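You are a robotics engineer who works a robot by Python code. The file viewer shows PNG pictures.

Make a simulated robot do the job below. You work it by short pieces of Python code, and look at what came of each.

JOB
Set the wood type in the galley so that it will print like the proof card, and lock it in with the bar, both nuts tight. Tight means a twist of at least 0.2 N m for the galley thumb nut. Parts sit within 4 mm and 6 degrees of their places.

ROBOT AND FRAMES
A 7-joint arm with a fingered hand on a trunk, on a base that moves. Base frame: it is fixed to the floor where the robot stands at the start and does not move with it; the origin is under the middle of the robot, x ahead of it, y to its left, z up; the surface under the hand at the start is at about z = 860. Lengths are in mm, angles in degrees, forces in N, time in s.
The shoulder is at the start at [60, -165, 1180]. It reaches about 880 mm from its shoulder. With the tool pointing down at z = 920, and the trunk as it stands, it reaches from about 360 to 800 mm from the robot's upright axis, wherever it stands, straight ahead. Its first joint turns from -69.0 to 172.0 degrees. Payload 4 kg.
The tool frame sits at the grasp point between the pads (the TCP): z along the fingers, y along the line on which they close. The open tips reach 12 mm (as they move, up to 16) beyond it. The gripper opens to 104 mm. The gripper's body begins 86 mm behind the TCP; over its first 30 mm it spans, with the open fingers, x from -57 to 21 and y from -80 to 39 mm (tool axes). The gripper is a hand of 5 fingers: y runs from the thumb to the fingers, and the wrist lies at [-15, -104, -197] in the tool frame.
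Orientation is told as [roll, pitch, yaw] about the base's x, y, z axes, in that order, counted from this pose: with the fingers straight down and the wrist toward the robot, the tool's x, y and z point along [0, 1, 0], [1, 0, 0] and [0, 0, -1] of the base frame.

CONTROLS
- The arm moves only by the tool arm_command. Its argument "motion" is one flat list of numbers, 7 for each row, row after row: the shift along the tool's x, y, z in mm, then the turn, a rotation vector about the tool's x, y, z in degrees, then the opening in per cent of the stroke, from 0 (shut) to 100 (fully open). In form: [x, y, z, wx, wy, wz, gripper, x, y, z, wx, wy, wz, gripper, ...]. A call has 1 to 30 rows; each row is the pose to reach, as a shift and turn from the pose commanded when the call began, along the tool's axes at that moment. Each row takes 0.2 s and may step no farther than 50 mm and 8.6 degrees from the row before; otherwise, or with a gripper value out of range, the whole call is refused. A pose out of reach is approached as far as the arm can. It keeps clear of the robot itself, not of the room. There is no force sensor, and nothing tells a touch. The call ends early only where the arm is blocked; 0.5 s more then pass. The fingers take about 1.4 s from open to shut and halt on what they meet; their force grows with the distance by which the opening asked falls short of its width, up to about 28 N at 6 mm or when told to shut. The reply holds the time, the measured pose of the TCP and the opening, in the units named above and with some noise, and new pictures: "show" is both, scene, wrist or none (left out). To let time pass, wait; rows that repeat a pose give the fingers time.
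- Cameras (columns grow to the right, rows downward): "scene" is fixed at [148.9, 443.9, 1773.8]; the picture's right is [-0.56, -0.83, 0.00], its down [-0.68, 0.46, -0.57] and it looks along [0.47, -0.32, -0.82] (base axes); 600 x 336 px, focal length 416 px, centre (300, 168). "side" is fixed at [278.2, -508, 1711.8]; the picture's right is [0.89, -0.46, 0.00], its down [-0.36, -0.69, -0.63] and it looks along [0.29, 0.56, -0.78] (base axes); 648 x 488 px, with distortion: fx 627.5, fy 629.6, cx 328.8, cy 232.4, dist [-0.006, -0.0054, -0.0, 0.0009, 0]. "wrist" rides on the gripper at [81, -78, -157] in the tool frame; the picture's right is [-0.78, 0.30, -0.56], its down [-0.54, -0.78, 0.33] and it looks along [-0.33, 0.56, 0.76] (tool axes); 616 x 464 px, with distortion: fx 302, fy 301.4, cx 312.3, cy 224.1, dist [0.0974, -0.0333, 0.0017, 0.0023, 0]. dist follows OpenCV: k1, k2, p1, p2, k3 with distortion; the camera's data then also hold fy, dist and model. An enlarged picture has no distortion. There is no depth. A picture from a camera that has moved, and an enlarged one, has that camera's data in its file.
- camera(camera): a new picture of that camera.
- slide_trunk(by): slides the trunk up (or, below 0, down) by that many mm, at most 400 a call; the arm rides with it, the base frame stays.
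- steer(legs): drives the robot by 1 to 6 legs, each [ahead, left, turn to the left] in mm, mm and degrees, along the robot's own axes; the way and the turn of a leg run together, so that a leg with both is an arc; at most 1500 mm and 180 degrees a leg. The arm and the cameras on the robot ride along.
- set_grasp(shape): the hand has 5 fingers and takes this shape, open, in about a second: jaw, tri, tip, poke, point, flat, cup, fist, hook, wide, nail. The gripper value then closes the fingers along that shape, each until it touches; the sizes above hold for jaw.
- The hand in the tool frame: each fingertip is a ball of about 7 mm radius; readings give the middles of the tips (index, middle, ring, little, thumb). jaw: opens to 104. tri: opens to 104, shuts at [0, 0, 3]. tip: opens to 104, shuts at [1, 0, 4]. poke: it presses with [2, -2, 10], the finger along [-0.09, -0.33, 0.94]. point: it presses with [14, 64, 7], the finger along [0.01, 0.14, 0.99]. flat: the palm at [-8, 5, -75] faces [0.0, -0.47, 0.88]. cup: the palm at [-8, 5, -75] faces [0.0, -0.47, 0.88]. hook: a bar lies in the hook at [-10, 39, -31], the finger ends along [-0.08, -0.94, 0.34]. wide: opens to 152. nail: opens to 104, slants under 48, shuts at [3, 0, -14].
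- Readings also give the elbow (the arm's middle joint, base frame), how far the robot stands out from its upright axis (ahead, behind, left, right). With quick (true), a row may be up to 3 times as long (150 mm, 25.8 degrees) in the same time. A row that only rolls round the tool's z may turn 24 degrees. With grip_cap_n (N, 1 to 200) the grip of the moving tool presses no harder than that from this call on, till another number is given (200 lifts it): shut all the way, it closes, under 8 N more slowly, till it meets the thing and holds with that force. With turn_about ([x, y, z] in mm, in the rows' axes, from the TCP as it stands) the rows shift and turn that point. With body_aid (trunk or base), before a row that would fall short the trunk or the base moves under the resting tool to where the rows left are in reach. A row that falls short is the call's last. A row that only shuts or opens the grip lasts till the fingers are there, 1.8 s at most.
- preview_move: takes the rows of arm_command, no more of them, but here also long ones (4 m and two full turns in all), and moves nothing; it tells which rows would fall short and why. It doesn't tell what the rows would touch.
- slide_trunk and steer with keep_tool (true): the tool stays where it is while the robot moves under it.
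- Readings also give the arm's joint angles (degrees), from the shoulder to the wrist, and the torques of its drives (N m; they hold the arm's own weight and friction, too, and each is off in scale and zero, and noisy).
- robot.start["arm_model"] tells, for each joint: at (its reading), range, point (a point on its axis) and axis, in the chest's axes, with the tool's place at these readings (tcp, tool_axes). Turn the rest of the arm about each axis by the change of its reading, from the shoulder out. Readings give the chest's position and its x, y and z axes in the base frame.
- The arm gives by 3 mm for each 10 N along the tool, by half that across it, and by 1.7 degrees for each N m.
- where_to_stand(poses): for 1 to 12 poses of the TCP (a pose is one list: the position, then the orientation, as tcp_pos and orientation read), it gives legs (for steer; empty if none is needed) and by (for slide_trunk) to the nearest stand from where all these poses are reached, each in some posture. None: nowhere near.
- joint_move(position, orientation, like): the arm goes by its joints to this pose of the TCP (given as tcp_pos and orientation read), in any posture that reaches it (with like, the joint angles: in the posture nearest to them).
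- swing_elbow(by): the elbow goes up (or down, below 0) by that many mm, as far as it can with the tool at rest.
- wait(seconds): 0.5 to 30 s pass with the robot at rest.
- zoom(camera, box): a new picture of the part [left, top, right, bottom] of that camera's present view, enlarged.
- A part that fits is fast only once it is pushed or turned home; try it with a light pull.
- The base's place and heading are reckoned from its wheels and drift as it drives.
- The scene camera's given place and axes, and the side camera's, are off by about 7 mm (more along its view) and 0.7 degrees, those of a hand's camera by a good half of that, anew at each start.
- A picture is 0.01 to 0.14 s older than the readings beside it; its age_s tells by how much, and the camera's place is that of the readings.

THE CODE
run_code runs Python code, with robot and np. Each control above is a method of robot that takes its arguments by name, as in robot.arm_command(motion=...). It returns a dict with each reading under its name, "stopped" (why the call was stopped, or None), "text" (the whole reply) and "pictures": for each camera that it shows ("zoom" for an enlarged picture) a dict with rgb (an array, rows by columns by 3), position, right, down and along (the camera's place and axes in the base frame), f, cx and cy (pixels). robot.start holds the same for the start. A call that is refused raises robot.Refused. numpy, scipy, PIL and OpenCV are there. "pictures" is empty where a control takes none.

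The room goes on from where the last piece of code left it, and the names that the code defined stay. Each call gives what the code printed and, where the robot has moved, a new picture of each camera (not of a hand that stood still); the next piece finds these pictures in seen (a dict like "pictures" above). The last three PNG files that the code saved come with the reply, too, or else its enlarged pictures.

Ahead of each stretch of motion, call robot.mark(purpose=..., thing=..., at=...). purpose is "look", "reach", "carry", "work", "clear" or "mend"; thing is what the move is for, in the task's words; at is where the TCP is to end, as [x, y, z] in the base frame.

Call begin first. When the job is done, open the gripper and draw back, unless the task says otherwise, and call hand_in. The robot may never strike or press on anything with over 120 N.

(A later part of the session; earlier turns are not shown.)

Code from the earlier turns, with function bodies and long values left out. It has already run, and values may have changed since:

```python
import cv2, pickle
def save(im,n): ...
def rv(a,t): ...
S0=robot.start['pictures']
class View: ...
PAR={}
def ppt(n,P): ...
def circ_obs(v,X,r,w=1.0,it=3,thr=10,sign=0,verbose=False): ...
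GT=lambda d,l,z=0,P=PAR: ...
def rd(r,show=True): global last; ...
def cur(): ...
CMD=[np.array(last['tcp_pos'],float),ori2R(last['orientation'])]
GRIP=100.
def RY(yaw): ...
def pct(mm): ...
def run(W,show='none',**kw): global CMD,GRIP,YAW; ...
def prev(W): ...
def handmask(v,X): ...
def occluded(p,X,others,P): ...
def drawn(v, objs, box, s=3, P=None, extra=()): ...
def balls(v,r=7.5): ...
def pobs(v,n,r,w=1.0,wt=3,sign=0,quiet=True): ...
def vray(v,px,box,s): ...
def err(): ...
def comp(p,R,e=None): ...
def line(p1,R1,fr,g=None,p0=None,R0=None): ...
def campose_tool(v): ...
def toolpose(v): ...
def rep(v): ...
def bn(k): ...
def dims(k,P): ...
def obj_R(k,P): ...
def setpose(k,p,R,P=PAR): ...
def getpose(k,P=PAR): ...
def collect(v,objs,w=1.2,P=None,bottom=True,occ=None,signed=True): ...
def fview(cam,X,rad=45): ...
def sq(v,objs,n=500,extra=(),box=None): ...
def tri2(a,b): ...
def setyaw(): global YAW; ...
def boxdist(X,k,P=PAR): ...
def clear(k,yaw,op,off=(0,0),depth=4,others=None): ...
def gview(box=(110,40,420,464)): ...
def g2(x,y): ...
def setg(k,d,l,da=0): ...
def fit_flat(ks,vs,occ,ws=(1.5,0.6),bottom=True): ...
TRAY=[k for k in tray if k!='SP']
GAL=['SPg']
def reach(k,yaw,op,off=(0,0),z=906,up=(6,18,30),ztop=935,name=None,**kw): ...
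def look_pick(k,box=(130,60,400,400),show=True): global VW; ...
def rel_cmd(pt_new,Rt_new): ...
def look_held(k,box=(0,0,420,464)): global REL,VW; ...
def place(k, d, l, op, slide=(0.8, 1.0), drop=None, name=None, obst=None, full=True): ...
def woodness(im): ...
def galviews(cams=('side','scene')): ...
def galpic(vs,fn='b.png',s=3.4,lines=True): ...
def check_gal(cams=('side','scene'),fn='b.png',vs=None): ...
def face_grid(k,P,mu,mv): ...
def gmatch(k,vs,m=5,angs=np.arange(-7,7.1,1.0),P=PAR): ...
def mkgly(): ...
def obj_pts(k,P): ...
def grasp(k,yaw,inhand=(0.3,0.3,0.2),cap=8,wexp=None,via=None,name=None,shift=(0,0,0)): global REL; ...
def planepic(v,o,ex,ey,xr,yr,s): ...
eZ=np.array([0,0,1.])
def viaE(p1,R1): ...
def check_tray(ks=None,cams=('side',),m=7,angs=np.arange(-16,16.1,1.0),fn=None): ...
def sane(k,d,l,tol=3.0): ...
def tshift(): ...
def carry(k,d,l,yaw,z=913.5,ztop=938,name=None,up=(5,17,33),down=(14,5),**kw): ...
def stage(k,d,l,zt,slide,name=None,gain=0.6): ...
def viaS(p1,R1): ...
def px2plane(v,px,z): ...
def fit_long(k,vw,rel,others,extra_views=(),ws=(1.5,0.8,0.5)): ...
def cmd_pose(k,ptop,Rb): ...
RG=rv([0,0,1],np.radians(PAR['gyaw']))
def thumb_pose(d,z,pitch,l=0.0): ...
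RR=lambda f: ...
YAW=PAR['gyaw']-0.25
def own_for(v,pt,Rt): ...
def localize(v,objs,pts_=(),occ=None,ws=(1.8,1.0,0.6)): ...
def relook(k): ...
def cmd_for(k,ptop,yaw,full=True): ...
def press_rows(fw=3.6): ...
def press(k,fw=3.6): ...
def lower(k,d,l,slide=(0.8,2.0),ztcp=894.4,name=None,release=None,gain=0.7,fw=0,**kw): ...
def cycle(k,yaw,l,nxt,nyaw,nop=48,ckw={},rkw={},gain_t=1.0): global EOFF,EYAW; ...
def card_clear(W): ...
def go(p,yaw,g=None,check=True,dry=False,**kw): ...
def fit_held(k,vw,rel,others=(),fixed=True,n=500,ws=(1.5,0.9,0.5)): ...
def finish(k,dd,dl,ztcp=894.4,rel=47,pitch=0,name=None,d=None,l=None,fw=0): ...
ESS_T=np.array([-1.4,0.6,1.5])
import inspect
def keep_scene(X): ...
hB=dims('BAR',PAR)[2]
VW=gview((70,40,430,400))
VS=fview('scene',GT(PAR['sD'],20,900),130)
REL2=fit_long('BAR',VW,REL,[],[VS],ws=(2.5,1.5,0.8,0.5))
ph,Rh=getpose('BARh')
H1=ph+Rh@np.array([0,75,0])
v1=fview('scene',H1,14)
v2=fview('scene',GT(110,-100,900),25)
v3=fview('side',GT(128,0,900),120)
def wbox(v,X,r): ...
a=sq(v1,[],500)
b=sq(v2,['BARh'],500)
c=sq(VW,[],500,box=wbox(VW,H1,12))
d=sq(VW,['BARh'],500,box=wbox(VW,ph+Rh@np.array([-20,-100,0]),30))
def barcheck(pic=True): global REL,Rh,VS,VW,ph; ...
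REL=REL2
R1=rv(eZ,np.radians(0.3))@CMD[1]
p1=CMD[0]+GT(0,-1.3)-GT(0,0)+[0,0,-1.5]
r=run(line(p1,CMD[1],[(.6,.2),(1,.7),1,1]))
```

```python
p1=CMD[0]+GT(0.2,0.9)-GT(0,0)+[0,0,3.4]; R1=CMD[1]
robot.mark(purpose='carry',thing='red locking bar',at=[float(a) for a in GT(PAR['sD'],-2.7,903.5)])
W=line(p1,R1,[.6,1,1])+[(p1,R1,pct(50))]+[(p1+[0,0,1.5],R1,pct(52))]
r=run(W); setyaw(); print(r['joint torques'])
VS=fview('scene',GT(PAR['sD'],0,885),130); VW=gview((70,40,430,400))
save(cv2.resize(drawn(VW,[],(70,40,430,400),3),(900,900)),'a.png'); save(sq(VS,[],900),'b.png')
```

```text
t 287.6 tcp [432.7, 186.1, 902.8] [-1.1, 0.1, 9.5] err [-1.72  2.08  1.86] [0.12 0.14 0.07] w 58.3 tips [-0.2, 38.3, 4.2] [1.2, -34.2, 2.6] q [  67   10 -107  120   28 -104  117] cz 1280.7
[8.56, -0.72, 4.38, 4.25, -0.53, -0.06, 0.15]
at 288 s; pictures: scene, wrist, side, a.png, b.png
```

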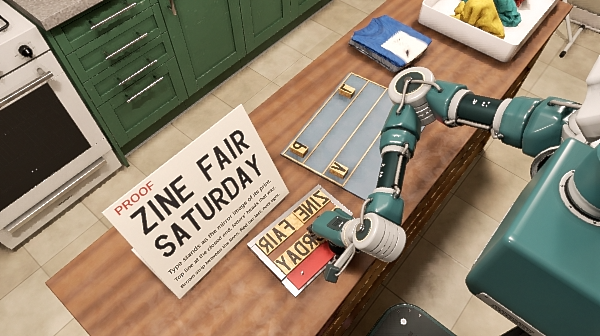

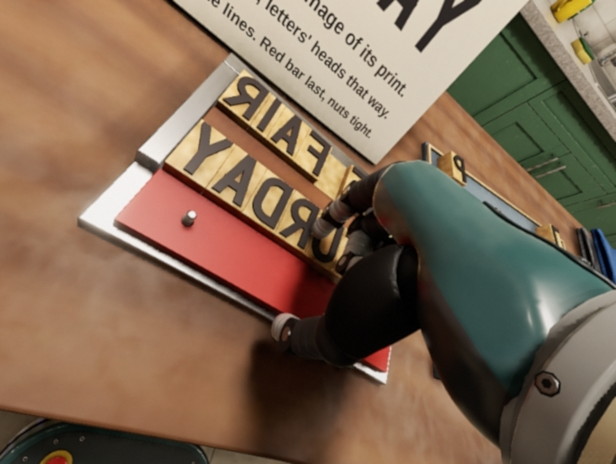

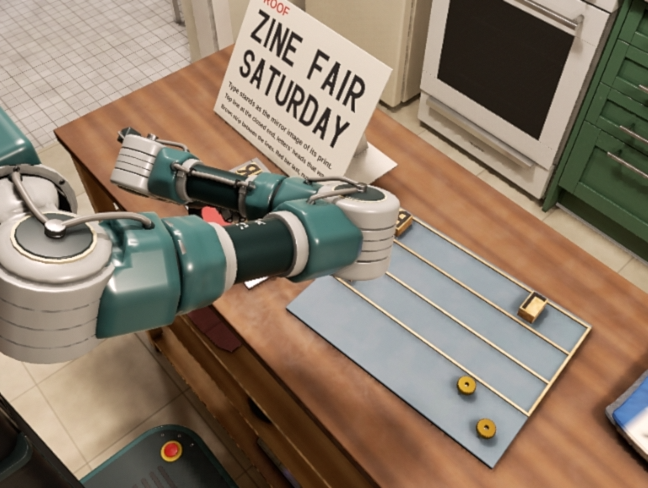

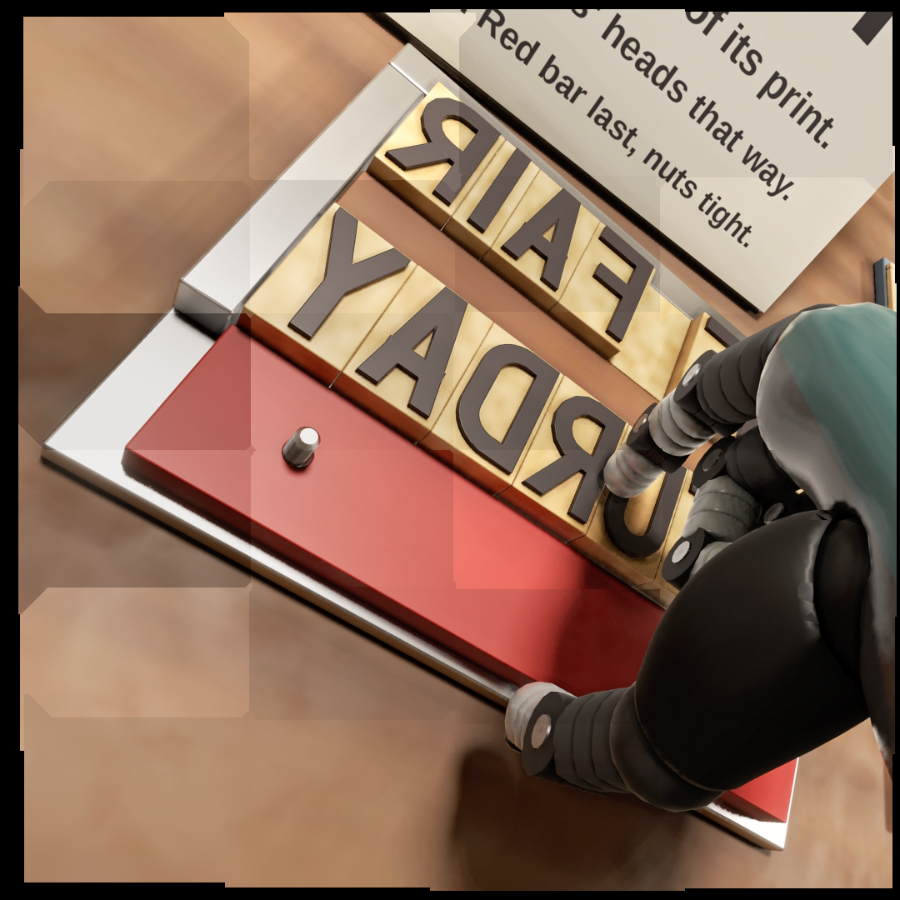

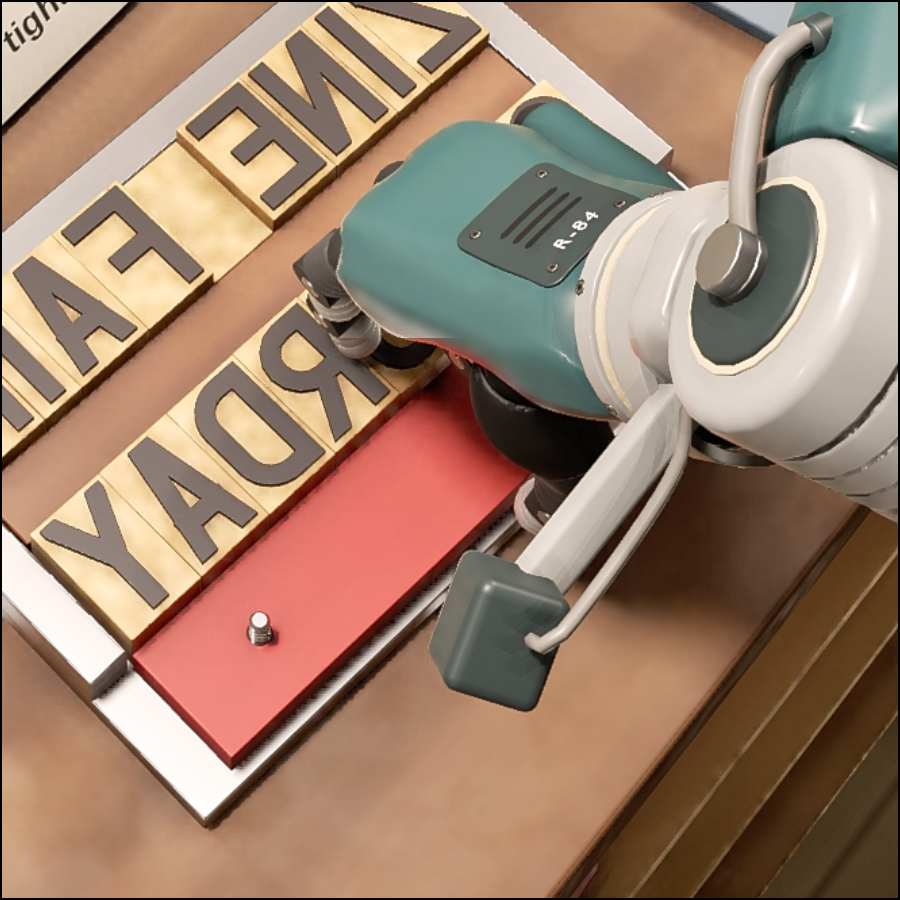

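```python
setg('BAR',PAR['sD'],0); 
setpose('BARh',GT(PAR['sD'],0,PAR['zf']+hB),RG)
O=localize(VW,GAL+['G'],['s1'],occ=GAL+['G','BARh']); rep(VW)
p,R=toolpose(VW); ph,Rh=getpose('BARh'); rel=(R.T@(ph-p),R.T@Rh); VS.keep=keep_scene
_=fit_long('BAR',VW,rel,GAL,[VS],ws=(2,1.2,0.8,0.5))
save(cv2.resize(drawn(VW,['BARh'],(70,140,430,400),3),(1080,780)),'a.png')
ims=[]
for n in('n1','n2'):
    X=np.array([PAR[n+'.x'],PAR[n+'.y'],879.])
    ims.append(np.hstack([sq(fview(c,X,26),[],500) for c in('side','scene')]))
save(np.vstack(ims),'b.png')
print(robot.wait.__doc__ if False else '')
```

```text
loc n 310 in 214 med 0.1 own [ 0.39 -1.8   0.77 -0.06  0.34 -0.07] sd [0.05 0.03 0.07 0.03 0.03 0.02]
tool [431.53 185.47 903.79] [-1.03  0.34  9.51] vs cmd [-2.89  1.44  2.85] [0.15 0.39 0.08] vs reading [-1.17 -0.63  0.99] [0.03 0.25 0.01]
held BAR n 136 med 0.08 in tool [ 2.4 -0.2 23.7] world [430.86, 187.35, 880.05, -0.03, 0.02, 8.9] sd [0.04 0.03 0.1  0.05 0.19 0.02]
bottom corners [array([107.75, 104.09, 868.29]), array([ 108.43, -105.24,  868.39]), array([ 147.63, -105.12,  868.4 ]), array([146.95, 104.22, 868.3 ])]
at 288 s; pictures: a.png, b.png
```

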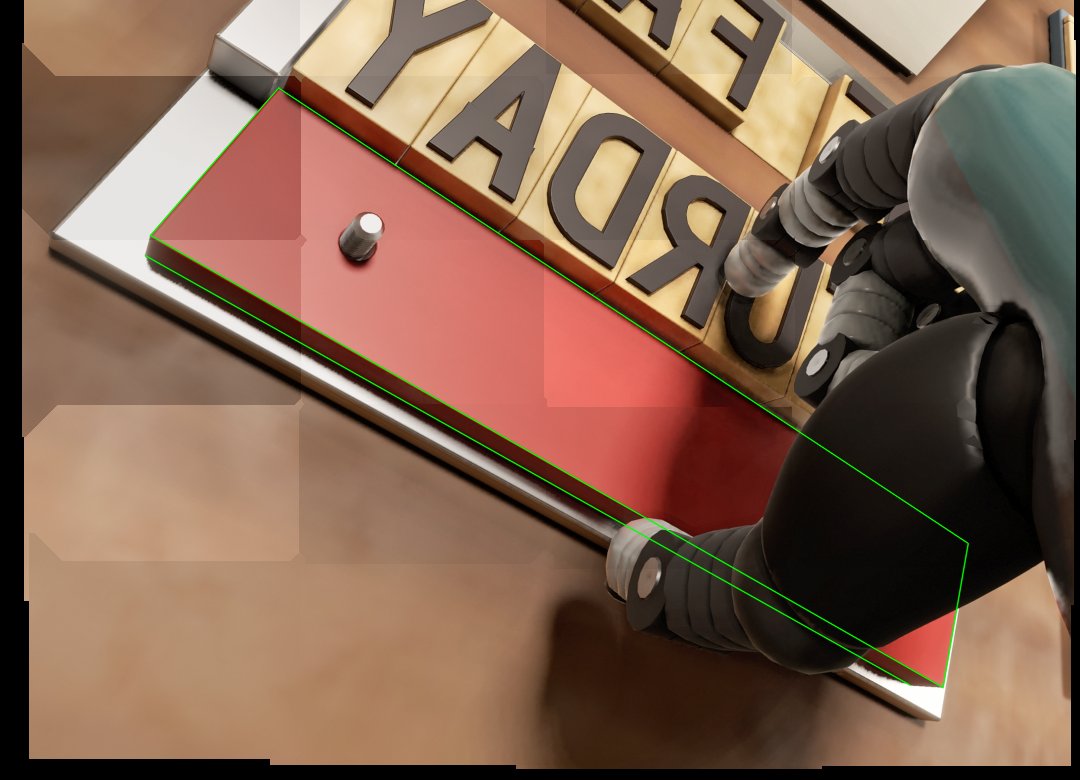

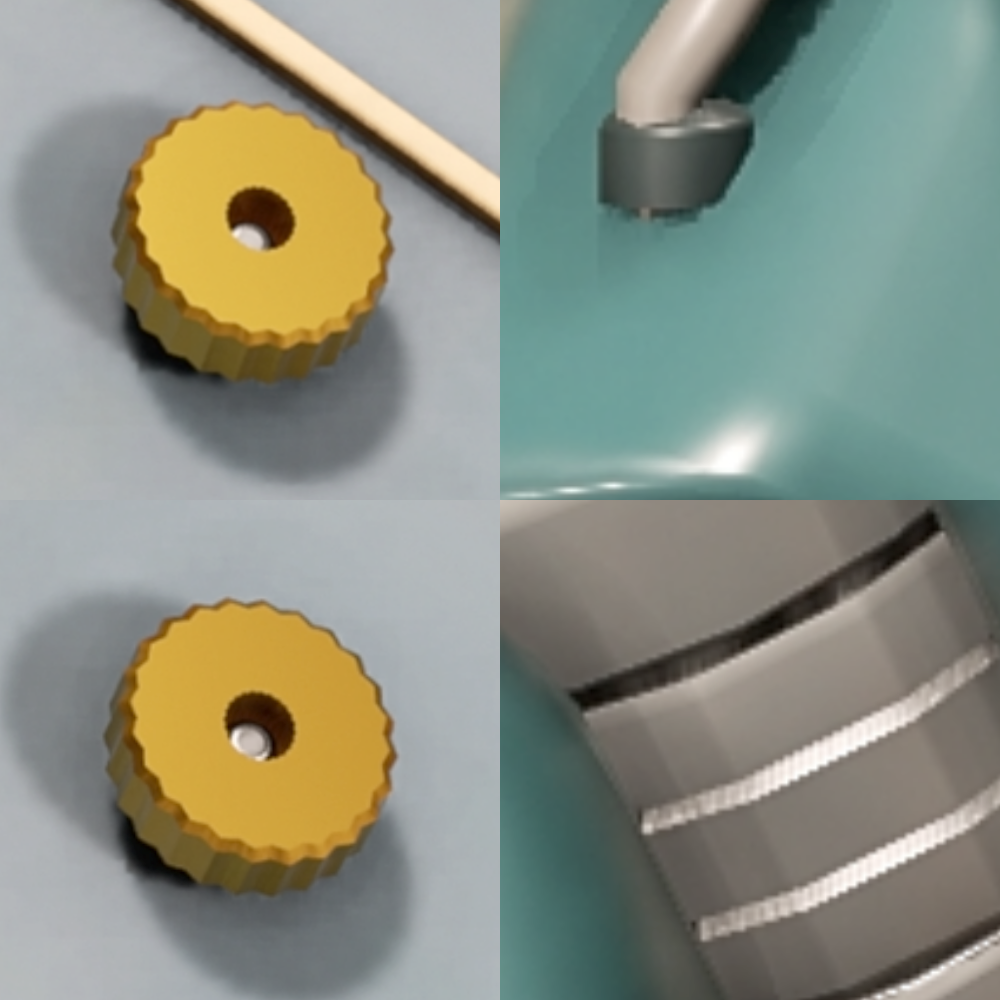

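```python
GAL.append('BARg'); PAR['BARg.x'],PAR['BARg.y'],PAR['BARg.a']=PAR['BARh.x'],PAR['BARh.y'],PAR['BARh.a']
print(obj_pts('BARg',PAR)[[0,4]]); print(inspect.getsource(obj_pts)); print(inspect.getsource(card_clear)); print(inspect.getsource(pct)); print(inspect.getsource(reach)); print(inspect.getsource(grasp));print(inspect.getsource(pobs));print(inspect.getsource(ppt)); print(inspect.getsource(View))
s1=ppt('s1',PAR)-[0,0,6]
a=sq(VW,[],700,box=wbox(VW,s1,11)); b=sq(fview('scene',s1,11),[],700)
save(np.hstack([a,b]),'a.png')
```

```text
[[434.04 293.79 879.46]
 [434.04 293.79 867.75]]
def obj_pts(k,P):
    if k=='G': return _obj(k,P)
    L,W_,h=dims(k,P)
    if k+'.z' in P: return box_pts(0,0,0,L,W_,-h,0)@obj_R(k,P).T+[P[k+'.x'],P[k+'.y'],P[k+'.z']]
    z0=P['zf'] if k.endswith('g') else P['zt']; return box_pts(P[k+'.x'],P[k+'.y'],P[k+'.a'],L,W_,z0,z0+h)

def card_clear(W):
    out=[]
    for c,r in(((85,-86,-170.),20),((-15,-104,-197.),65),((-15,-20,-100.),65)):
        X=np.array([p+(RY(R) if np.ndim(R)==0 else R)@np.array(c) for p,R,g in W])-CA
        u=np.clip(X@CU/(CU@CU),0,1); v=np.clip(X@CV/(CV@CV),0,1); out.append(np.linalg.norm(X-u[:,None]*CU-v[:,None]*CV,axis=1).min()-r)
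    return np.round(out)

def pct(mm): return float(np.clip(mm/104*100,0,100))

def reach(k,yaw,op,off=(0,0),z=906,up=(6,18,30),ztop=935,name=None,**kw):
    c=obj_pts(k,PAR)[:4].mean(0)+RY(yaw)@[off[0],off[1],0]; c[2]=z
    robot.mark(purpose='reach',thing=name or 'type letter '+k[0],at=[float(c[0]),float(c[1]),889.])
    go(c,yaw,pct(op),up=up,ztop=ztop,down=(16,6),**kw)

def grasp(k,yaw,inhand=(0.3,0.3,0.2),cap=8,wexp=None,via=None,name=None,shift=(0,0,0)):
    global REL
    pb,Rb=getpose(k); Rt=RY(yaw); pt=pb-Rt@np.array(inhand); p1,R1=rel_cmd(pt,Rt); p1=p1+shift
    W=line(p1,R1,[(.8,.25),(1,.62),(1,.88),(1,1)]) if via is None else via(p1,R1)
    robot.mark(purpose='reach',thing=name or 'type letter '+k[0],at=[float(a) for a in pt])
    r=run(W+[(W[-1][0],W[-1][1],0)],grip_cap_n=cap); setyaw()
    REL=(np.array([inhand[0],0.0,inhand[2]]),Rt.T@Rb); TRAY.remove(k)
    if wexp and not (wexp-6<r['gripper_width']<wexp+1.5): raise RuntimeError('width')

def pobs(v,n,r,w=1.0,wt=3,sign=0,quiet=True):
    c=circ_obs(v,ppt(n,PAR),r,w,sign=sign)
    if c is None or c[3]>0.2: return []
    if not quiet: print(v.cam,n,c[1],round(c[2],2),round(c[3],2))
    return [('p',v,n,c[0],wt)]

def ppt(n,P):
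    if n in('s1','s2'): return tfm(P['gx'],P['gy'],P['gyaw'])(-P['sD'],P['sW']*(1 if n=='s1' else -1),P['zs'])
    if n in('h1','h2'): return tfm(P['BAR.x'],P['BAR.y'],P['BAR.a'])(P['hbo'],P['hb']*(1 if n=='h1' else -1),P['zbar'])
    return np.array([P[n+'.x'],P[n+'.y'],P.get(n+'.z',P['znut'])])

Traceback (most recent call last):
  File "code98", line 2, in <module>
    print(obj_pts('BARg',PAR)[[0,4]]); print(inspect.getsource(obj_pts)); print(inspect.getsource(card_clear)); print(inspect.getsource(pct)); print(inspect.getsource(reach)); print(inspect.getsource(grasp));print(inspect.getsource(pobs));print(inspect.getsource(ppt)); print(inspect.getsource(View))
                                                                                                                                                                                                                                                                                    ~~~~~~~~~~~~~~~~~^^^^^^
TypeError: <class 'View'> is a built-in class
at 288 s; pictures: none, as the robot has not moved
```

```python
s1=ppt('s1',PAR)-[0,0,6]
a=sq(VW,[],700,box=wbox(VW,s1,11)); b=sq(fview('scene',s1,11),[],700)
save(np.hstack([a,b]),'a.png')
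```

```text
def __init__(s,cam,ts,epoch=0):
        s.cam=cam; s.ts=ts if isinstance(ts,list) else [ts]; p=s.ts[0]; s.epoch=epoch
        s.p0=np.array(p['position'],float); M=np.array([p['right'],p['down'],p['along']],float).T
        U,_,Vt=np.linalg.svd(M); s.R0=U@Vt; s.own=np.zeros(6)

at 288 s; pictures: a.png
```

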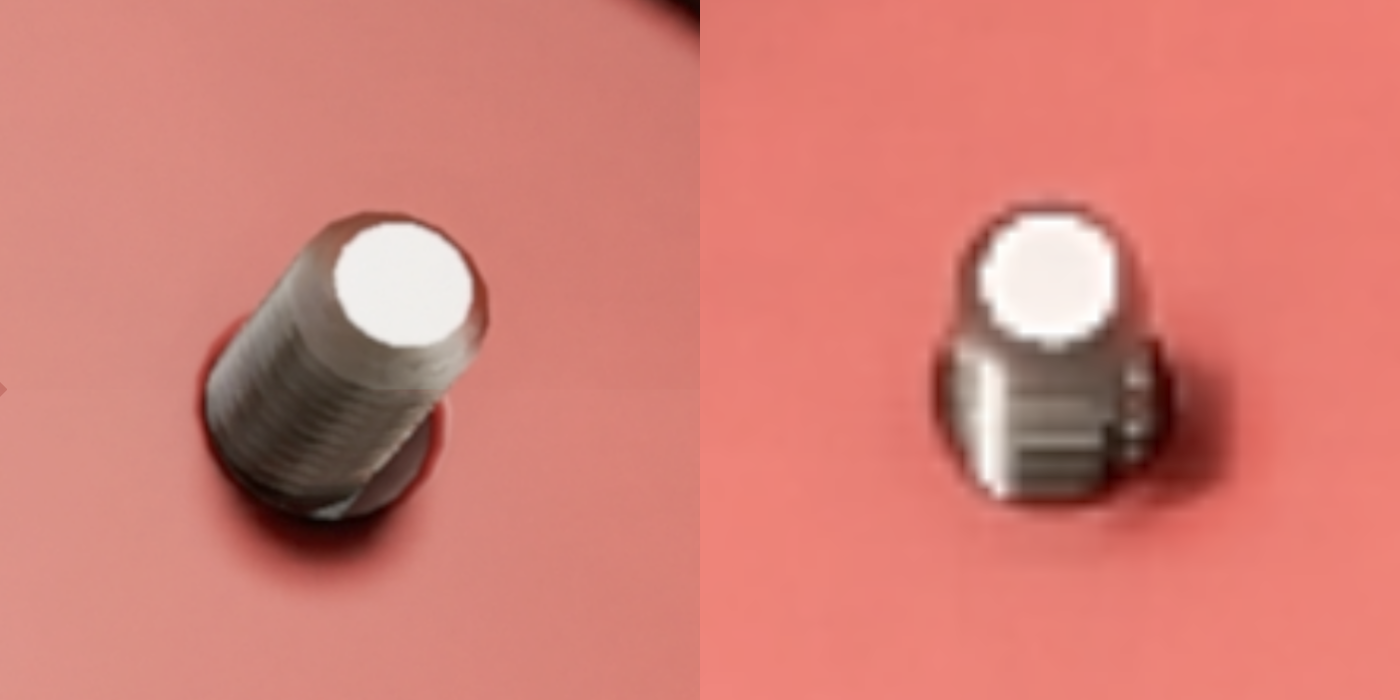

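```python
def nutprofile(v,X,rr=(10.5,14.5),n=360):
    th=np.radians(np.arange(n)*360/n); r=np.arange(rr[0],rr[1],0.05)
    U=np.stack([np.cos(th),np.sin(th),0*th],1)
    return v.sample(X+r[:,None,None]*U[None])
ims=[]
for n in('n1','n2'):
    X=ppt(n,PAR); v=fview('side',X,22); o=circ_obs(v,X,3.25,0.8); print(n,X,o[1],o[2],o[3])
    ims.append(planepic(v,o[1],np.array([1.,0,0]),np.array([0,1.,0]),(-20,20),(-20,20),17))
save(np.hstack(ims),'a.png')
EOFF=np.array([-1.6,0.7,1.7])
for y in (60,100,134,160):
    X=ppt('n1',PAR).copy(); X[2]=906
    print(y,end=' '); go(X,y,pct(42),up=(6,18,30),ztop=940,down=(16,6),bow=(30,8,0),dry=True)
```

```text
n1 [ 637.38 -235.48  883.43] [ 637.9  -235.23  883.43] 3.3483973608744138 0.029579108206890137
n2 [ 625.38 -299.55  883.43] [ 625.31 -299.64  883.43] 3.3565032814320914 0.053618655740251375
60 19 [291. 277. 158.] every row is in reach
100 19 [303. 276. 156.] every row is in reach
134 23 [304. 273. 154.] every row is in reach
160 26 [304. 270. 152.] every row is in reach
at 288 s; pictures: scene, wrist, side, a.png
```

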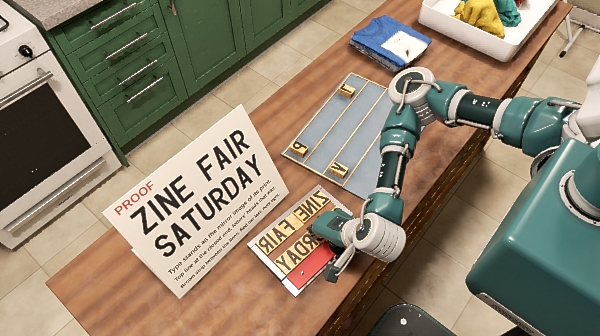

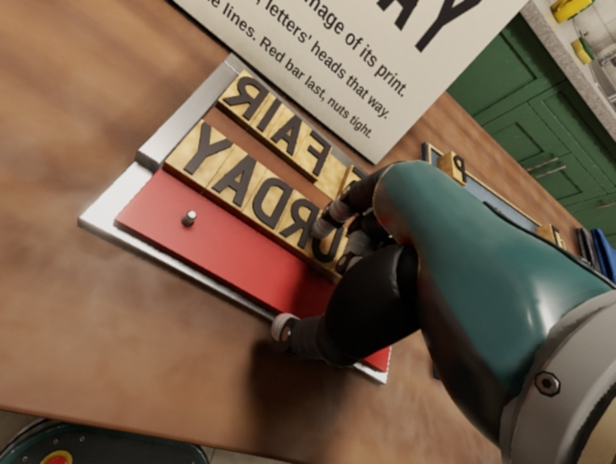

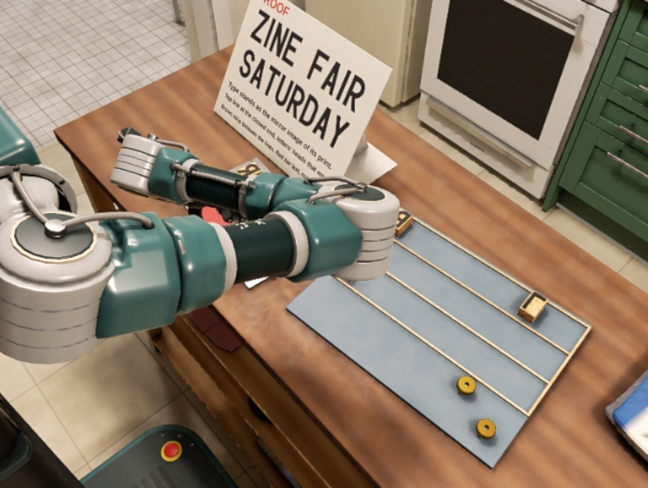

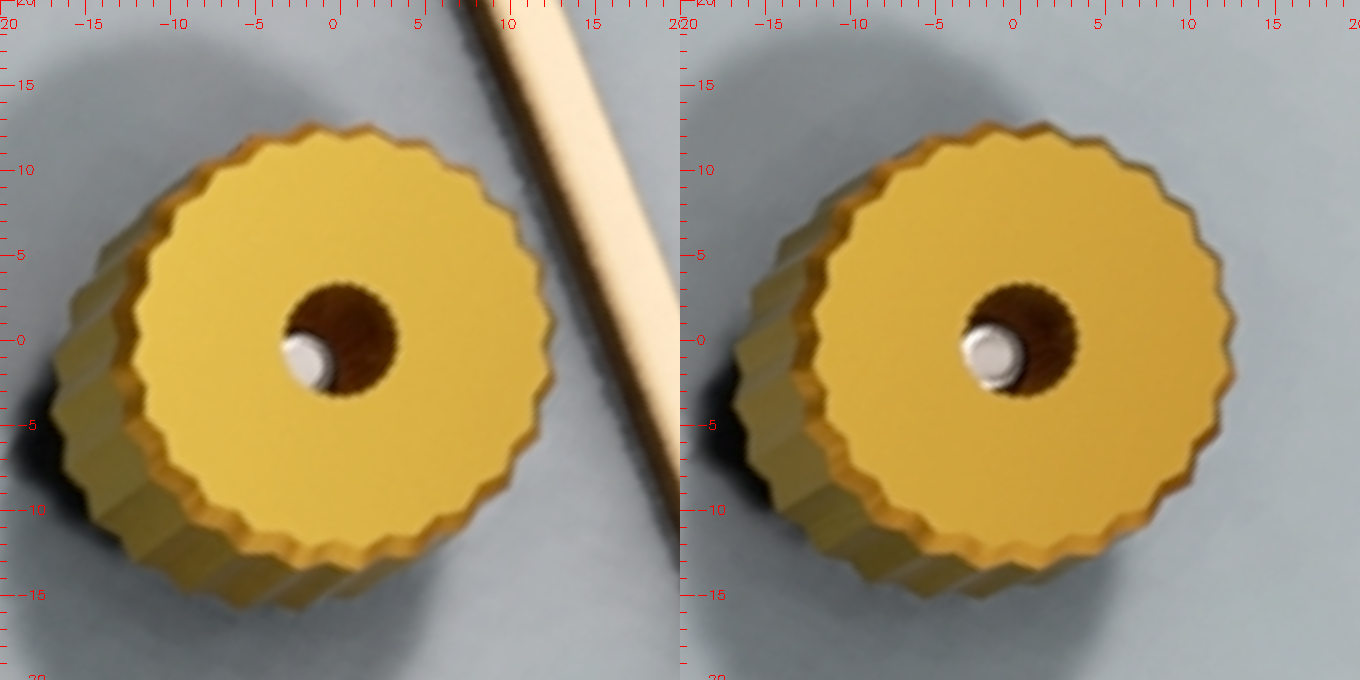

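```python
PAR['n1.x'],PAR['n1.y']=637.9,-235.23; PAR['n2.x'],PAR['n2.y']=625.31,-299.64
X=ppt('n1',PAR).copy(); X[2]=904
robot.mark(purpose='reach',thing='first thumb nut',at=[float(X[0]),float(X[1]),884.])
r=go(X,75,pct(40),up=(6,18,30),ztop=940,down=(16,6),bow=(30,8,0))
```

```text
t 292.3 tcp [636.6, -234.9, 902.3] [0.1, -0.1, 74.8] err [-2.9   1.03  0.  ] [0.12 0.07 0.1 ] w 40.7 tips [0.0, 26.9, 4.8] [-0.4, -28.3, 2.9] q [  87   80 -118   91  132  -41  -77] cz 1279.1
at 292 s; pictures: scene, wrist, side
```

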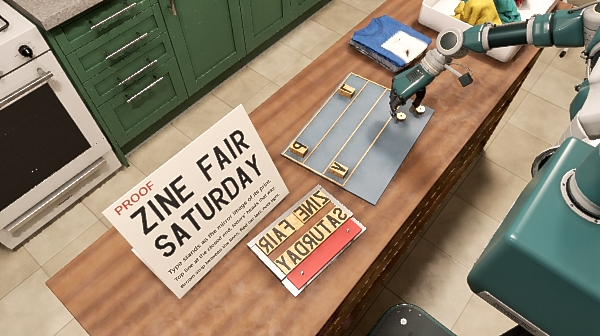

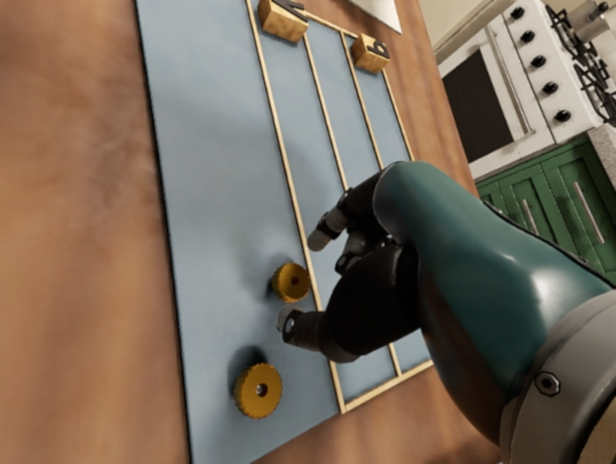

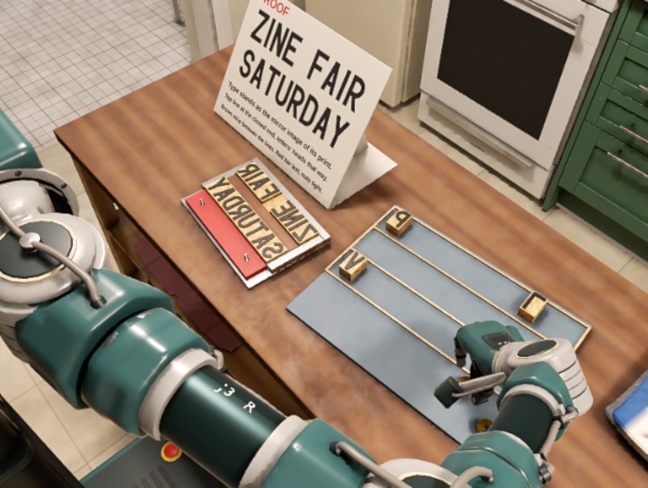

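```python
vs=check_gal(fn='b.png')
VW=gview((200,0,420,440))
O=localize(VW,TRAY,['n1','n2']); rep(VW)
for n in('n1','n2'):
    o=circ_obs(VW,ppt(n,PAR),3.35,1.0); print(n,o and (o[1]-ppt(n,PAR),o[2],o[3]))
X=ppt('n1',PAR); p,R=toolpose(VW)
tp=p+VW.tips[[0,4]]@R.T
v2=fview('scene',X+[0,0,8],45)
a=sq(VW,[],700,box=wbox(VW,X+[0,0,10],45),extra=[(X,3.35),(tp[0],7),(tp[1],8)]); b=sq(v2,[],700,extra=[(X,3.35),(tp[0],7),(tp[1],8)])
save(np.hstack([a,b]),'a.png')
```

```text
SPg depth 0.61..42.59 lat -12.76..11.13 yaw 0.09 (31, np.float64(0.1))
Zg depth 0.56..42.54 lat -104.70..-78.77 yaw 0.35 (array([0.01, 0.01]), array([ 0.01,  0.02, -0.02]))
I1g depth 0.67..42.65 lat -78.71..-64.82 yaw 0.21 (array([0.02, 0.01]), array([ 0.02,  0.04, -0.01]))
Ng depth 0.71..42.68 lat -64.93..-39.00 yaw 0.00 (array([0.01, 0.04]), array([ 0.01,  0.02, -0.1 ]))
Eg depth 0.69..42.67 lat -38.84..-12.90 yaw 0.09 (array([0.02, 0.02]), array([ 0.  ,  0.  , -0.03]))
Fg depth 0.62..42.60 lat 11.32..37.25 yaw 0.15 (array([0.01, 0.01]), array([ 0.  , -0.  ,  0.03]))
A1g depth 0.65..42.62 lat 37.29..63.23 yaw 0.09 (array([0.01, 0.02]), array([ 0.  ,  0.  , -0.04]))
I2g depth 0.66..42.63 lat 63.45..77.33 yaw 0.16 (array([0.01, 0.01]), array([-0.01, -0.  , -0.01]))
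R2g depth 0.60..42.58 lat 77.55..103.49 yaw 0.20 (array([0.02, 0.02]), array([ 0.  , -0.01,  0.03]))
STg depth 43.25..64.59 lat -103.01..104.92 yaw 0.05 (44, np.float64(0.1))
Sg depth 64.70..106.68 lat -104.65..-78.71 yaw -0.03 (array([0.01, 0.02]), array([0.13, 0.18, 0.13]))
A2g depth 64.60..106.58 lat -78.64..-52.70 yaw 0.42 (array([0.01, 0.01]), array([0.09, 0.15, 0.09]))
Tg depth 64.69..106.67 lat -52.73..-26.79 yaw -0.00 (array([0.01, 0.01]), array([0.04, 0.05, 0.03]))
Ug depth 64.82..106.79 lat -26.71..-0.77 yaw 0.08 (array([0.01, 0.02]), array([0.05, 0.03, 0.13]))
R1g depth 64.78..106.76 lat -0.68..25.25 yaw 0.18 (array([0.02, 0.02]), array([ 0.04,  0.01, -0.05]))
Dg depth 65.01..106.98 lat 25.33..51.26 yaw 0.11 (array([0.02, 0.01]), array([ 0.04,  0.02, -0.25]))
A3g depth 64.84..106.82 lat 51.38..77.32 yaw 0.02 (array([0.02, 0.01]), array([0.02, 0.03, 0.03]))
Yg depth 64.93..106.91 lat 77.58..103.51 yaw -0.09 (array([0.01, 0.01]), array([0.1 , 0.03, 0.04]))
BARg depth 107.71..146.91 lat -105.28..104.06 yaw -0.05 (84, np.float64(0.03))
loc n 64 in 60 med 0.044 own [ 0.56 -0.54 -0.82 -0.11 -0.1  -0.12] sd [0.12 0.04 0.21 0.04 0.05 0.02]
tool [ 636.44 -235.88  902.65] [ 0.05 -0.07 74.69] vs cmd [-3.06  0.05  0.35] [ 0.08  0.03 -0.01] vs reading [-0.16 -0.98  0.35] [-0.04 -0.04 -0.11]
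n1 (array([0.07, 0.16, 0.  ]), np.float64(3.4122821608428806), np.float64(0.04184146362408403))
n2 (array([-0.01, -0.02,  0.  ]), np.float64(3.403113713908499), np.float64(0.061383186641176035))
at 292 s; pictures: b.png, a.png
```

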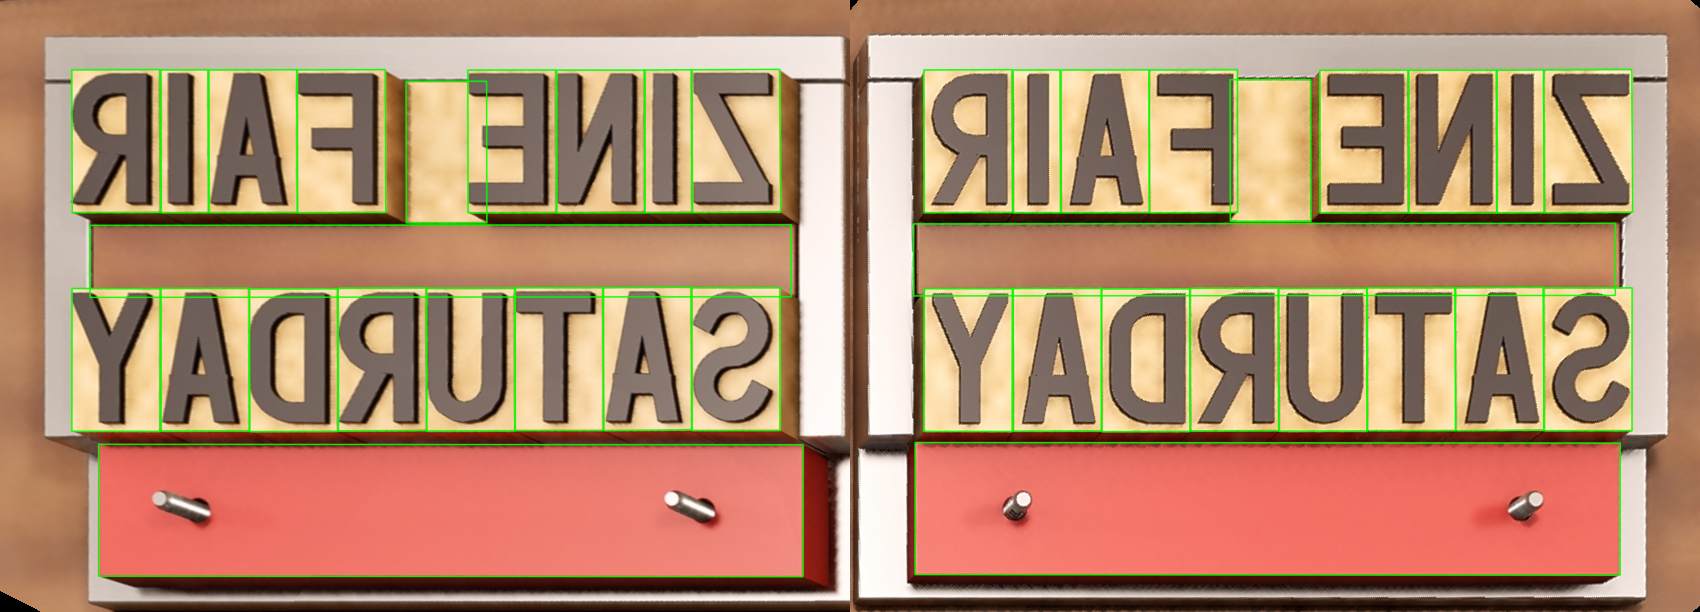

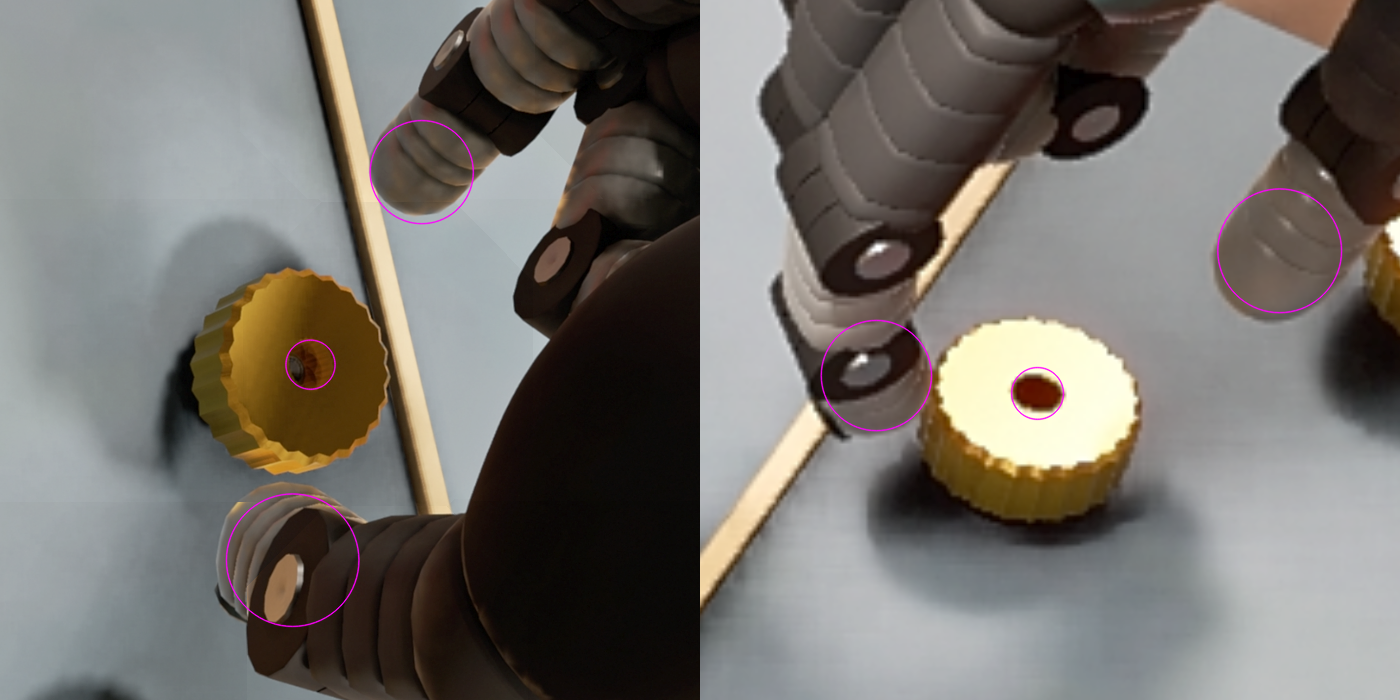

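```python
def nutgrasp(n,yaw,inh=(0.6,0.0,1.0),cap=12,name='first thumb nut',gain=0.5):
    Rt=RY(yaw); pt=ppt(n,PAR)-Rt@np.array(inh); p1,R1=rel_cmd(pt,Rt)
    e=toolpose(VW)[0]-VW.cmd[0]; p1=p1+gain*(e-ESS_T)
    W=line(p1,R1,[(.8,.25),(1,.62),(1,.88),(1,1)])
    robot.mark(purpose='reach',thing=name,at=[float(a) for a in pt])
    r=run(W+[(W[-1][0],W[-1][1],0)],grip_cap_n=cap); setyaw(); return r
r=nutgrasp('n1',75)
VW=gview((200,0,420,440))
O=localize(VW,TRAY,['n2']); rep(VW)
X=ppt('n1',PAR); p,R=toolpose(VW)
o=circ_obs(VW,X,3.35,1.5); print(o and (o[1]-X,o[2],o[3],R.T@(o[1]-p)))
tp=p+VW.tips[[0,4]]@R.T
v2=fview('scene',X+[0,0,3],35)
a=sq(VW,[],700,box=wbox(VW,X+[0,0,3],35),extra=[(X,3.35),(tp[0],7),(tp[1],8)]); b=sq(v2,[],700,extra=[(X,3.35),(tp[0],7),(tp[1],8)])
save(np.hstack([a,b]),'a.png')
```

```text
t 295.7 tcp [638.8, -235.0, 884.2] [0.1, -0.2, 75.3] err [-1.91  0.71  0.69] [0.3  0.08 0.29] w 20.3 tips [-0.2, 15.9, 4.2] [-0.2, -18.9, 3.8] q [  84   78 -117   88  135  -40  -81] cz 1279.1
loc n 51 in 49 med 0.053 own [-0.29  0.34  0.54 -0.15 -0.1  -0.05] sd [0.24 0.06 0.46 0.1  0.08 0.05]
tool [ 639.01 -234.77  884.82] [ 0.13 -0.11 75.2 ] vs cmd [-1.7   0.94  1.31] [0.22 0.13 0.18] vs reading [0.21 0.23 0.62] [-0.08  0.05 -0.1 ]
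(array([ 0.07, -0.12,  0.  ]), np.float64(3.416717152094983), np.float64(0.033055844341444596), array([ 0.86, -0.83,  1.38]))
at 296 s; pictures: scene, wrist, side, a.png
```

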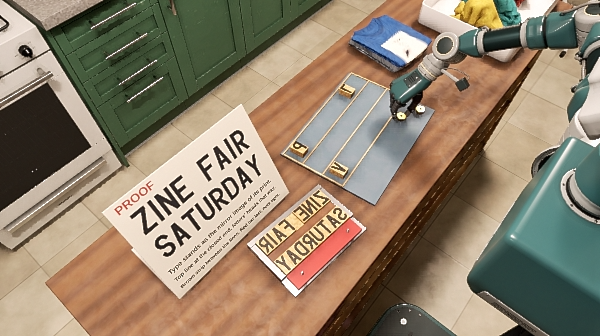

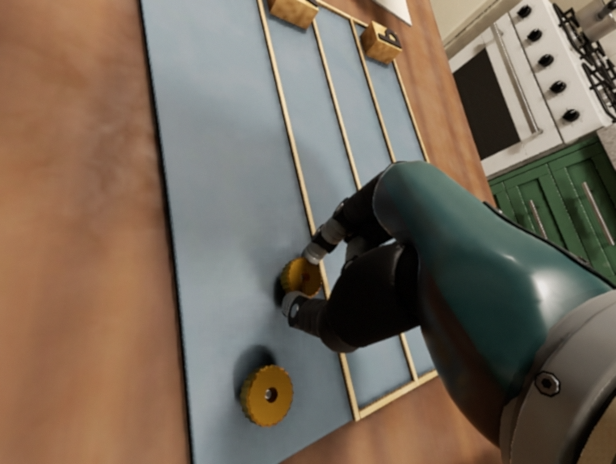

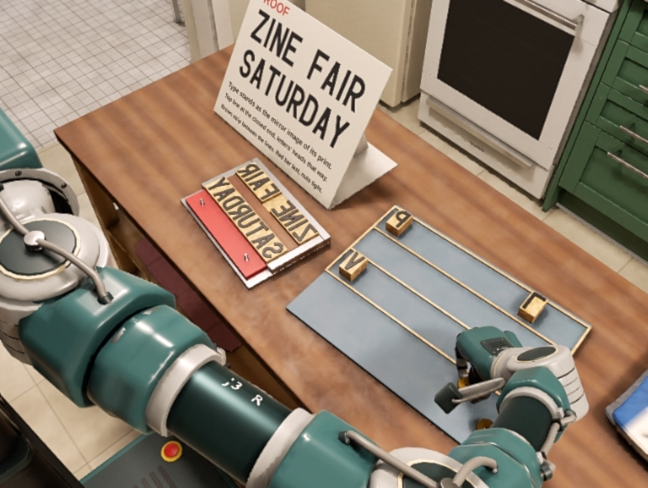

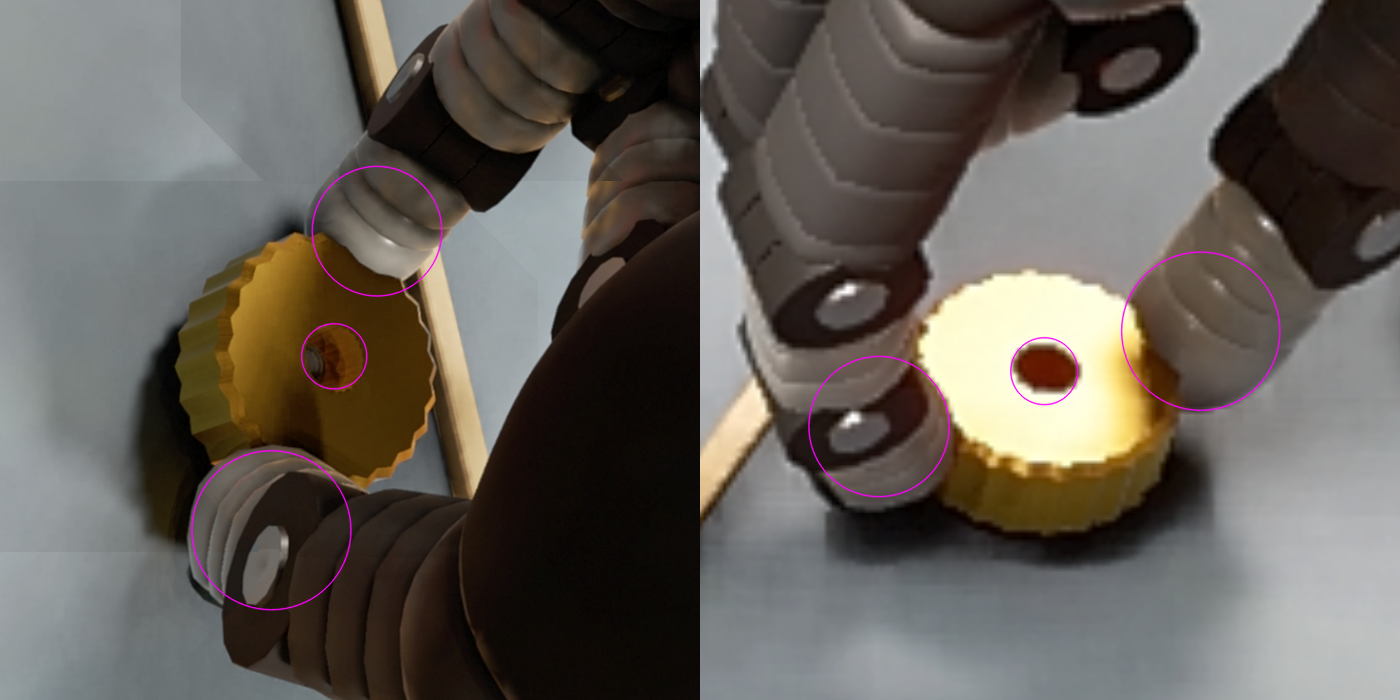

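```python
NREL=np.array([0.8,-0.9,1.4])
EOFF=np.array([-2.4,1.2,2.2])
yaw=134.
X=ppt('s1',PAR).copy(); X[2]=909; X=X-RY(yaw)@(NREL*[1,1,0])
go(X,yaw,up=(3,8,16,30),ztop=935,down=(10,3),vmax=42,bow=(30,8,0),dry=True)
robot.mark(purpose='carry',thing='first thumb nut',at=[float(X[0]),float(X[1]),900.])
r=go(X,yaw,up=(3,8,16,30),ztop=935,down=(10,3),vmax=42,bow=(30,8,0))
print(r['text'])
```

```text
22 [258. 143. 106.] every row is in reach
t 301.0 tcp [418.1, 262.7, 909.6] [0.2, 0.0, 133.8] err [-3.19  0.75  2.8 ] [-0.14  0.14  0.1 ] w 20.3 tips [-0.2, 15.9, 4.2] [-0.2, -18.9, 3.8] q [  86    9 -115   95  115  -36  -52] cz 1279.2
t: 301.0
tcp_pos: [418.1, 262.7, 909.6]
orientation: [0.2, 0.0, 133.8]
gripper_width: 20.3
shape: tip
fingertips: [[-0.2, 15.9, 4.2], [-8.2, -3.1, -59.1], [-25.5, -4.4, -65.1], [-37.6, -4.9, -70.0], [-0.2, -18.9, 3.8]]
joint angles: [86.1, 9.0, -115.4, 94.6, 115.4, -36.1, -52.4]
joint torques: [10.97, 0.24, 5.74, 1.11, 0.3, 0.45, 0.13]
elbow: [541.4, -85.8, 1244.8]
joints allow a turn about the tool's z of: [20.0, -140.0]
trunk travel left (down, up): [-775.0, 135.0]
robot x, y, heading: [103.3, 8.4, 14.9]
stands out: [490.0, 240.0, 240.0, 268.0]
chest position: [110.2, 5.6, 1279.2]
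chest axes: [[0.9671, 0.2545, -0.0028], [-0.2545, 0.9671, 0.0008], [0.0029, -0.0001, 1.0]]
at 301 s; pictures: scene, wrist, side
```

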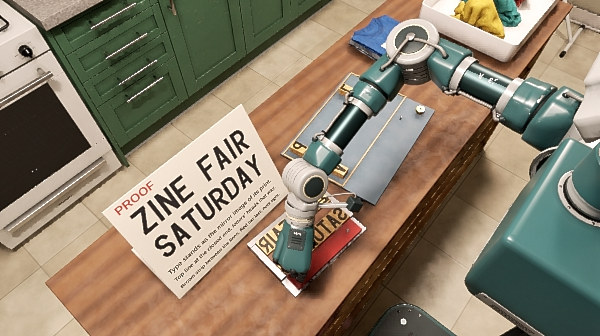

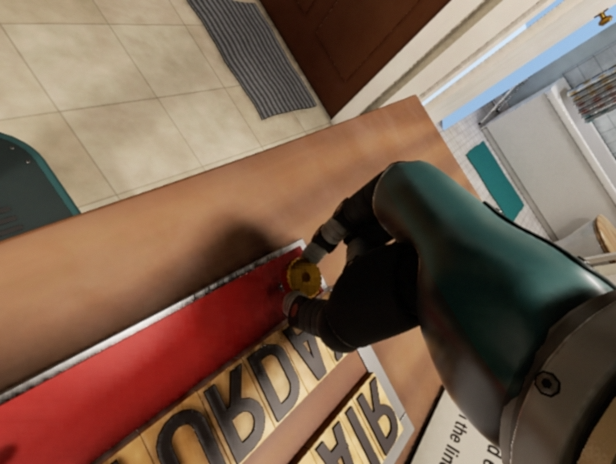

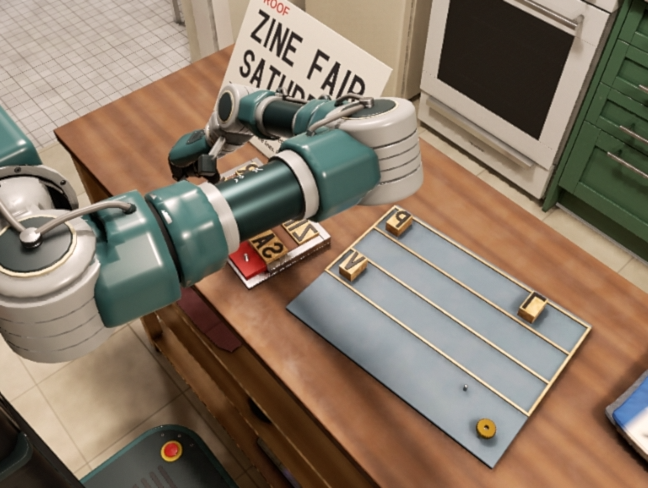

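```python
VW=gview((0,225,420,464))
O=localize(VW,GAL+['G'],[],occ=GAL+['G']); rep(VW)
p,R=toolpose(VW); X=p+R@NREL
o=circ_obs(VW,X,3.4,1.2); print(o and (np.round(g2(*o[1][:2]),2),o[1][2],o[2],o[3],R.T@(o[1]-p)))
S=ppt('s1',PAR)
v2=fview('scene',X,35); v3=fview('side',X,35)
a=sq(VW,[],700,box=wbox(VW,X,28),extra=[(X,3.35),(S,2)]); b=sq(v2,[],350,extra=[(X,3.35),(S,2)]); c=sq(v3,[],350,extra=[(X,3.35),(S,2)])
save(np.hstack([a,np.vstack([b,c])]),'a.png')
save(drawn(VW,GAL+['G'],(0,225,420,464),2.6),'b.png')
for y1 in (64,20,-30):
    W=[(CMD[0],y,GRIP) for y in np.linspace(YAW,y1,9)[1:]]; print(y1,prev(W)[:300])
```

```text
loc n 201 in 160 med 0.08 own [-0.36  0.89 -0.35  0.24 -0.08 -0.09] sd [0.04 0.05 0.12 0.06 0.07 0.03]
tool [419.03 263.69 908.99] [ -0.04  -0.24 133.76] vs cmd [-2.26  1.74  2.19] [0.2  0.14 0.06] vs reading [ 0.93  0.99 -0.61] [ 0.34 -0.01 -0.04]
(array([127.41,  75.75]), np.float64(907.589349340567), np.float64(3.4094962976337184), np.float64(0.03421840621749306), array([ 0.63, -0.77,  1.4 ]))
64 every row is in reach
fingertips at the last pose, as now bent (base frame): [[425.0, 276.0, 905.0], [424.0, 256.0, 968.0], [438.0, 246.0, 974.0], [449.0, 241.0, 979.0], [409.0, 245.0, 906.0]]
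20 every row is in reach
fingertips at the last pose, as now bent (base frame): [[433.0, 267.0, 905.0], [418.0, 253.0, 968.0], [422.0, 237.0, 974.0], [426.0, 225.0, 979.0], [400.0, 255.0, 906.0]]
-30 every row is in reach
fingertips at the last pose, as now bent (base frame): [[432.0, 254.0, 905.0], [411.0, 256.0, 968.0], [401.0, 243.0, 974.0], [395.0, 232.0, 979.0], [401.0, 271.0, 906.0]]
at 301 s; pictures: scene, wrist, side, a.png, b.png
```

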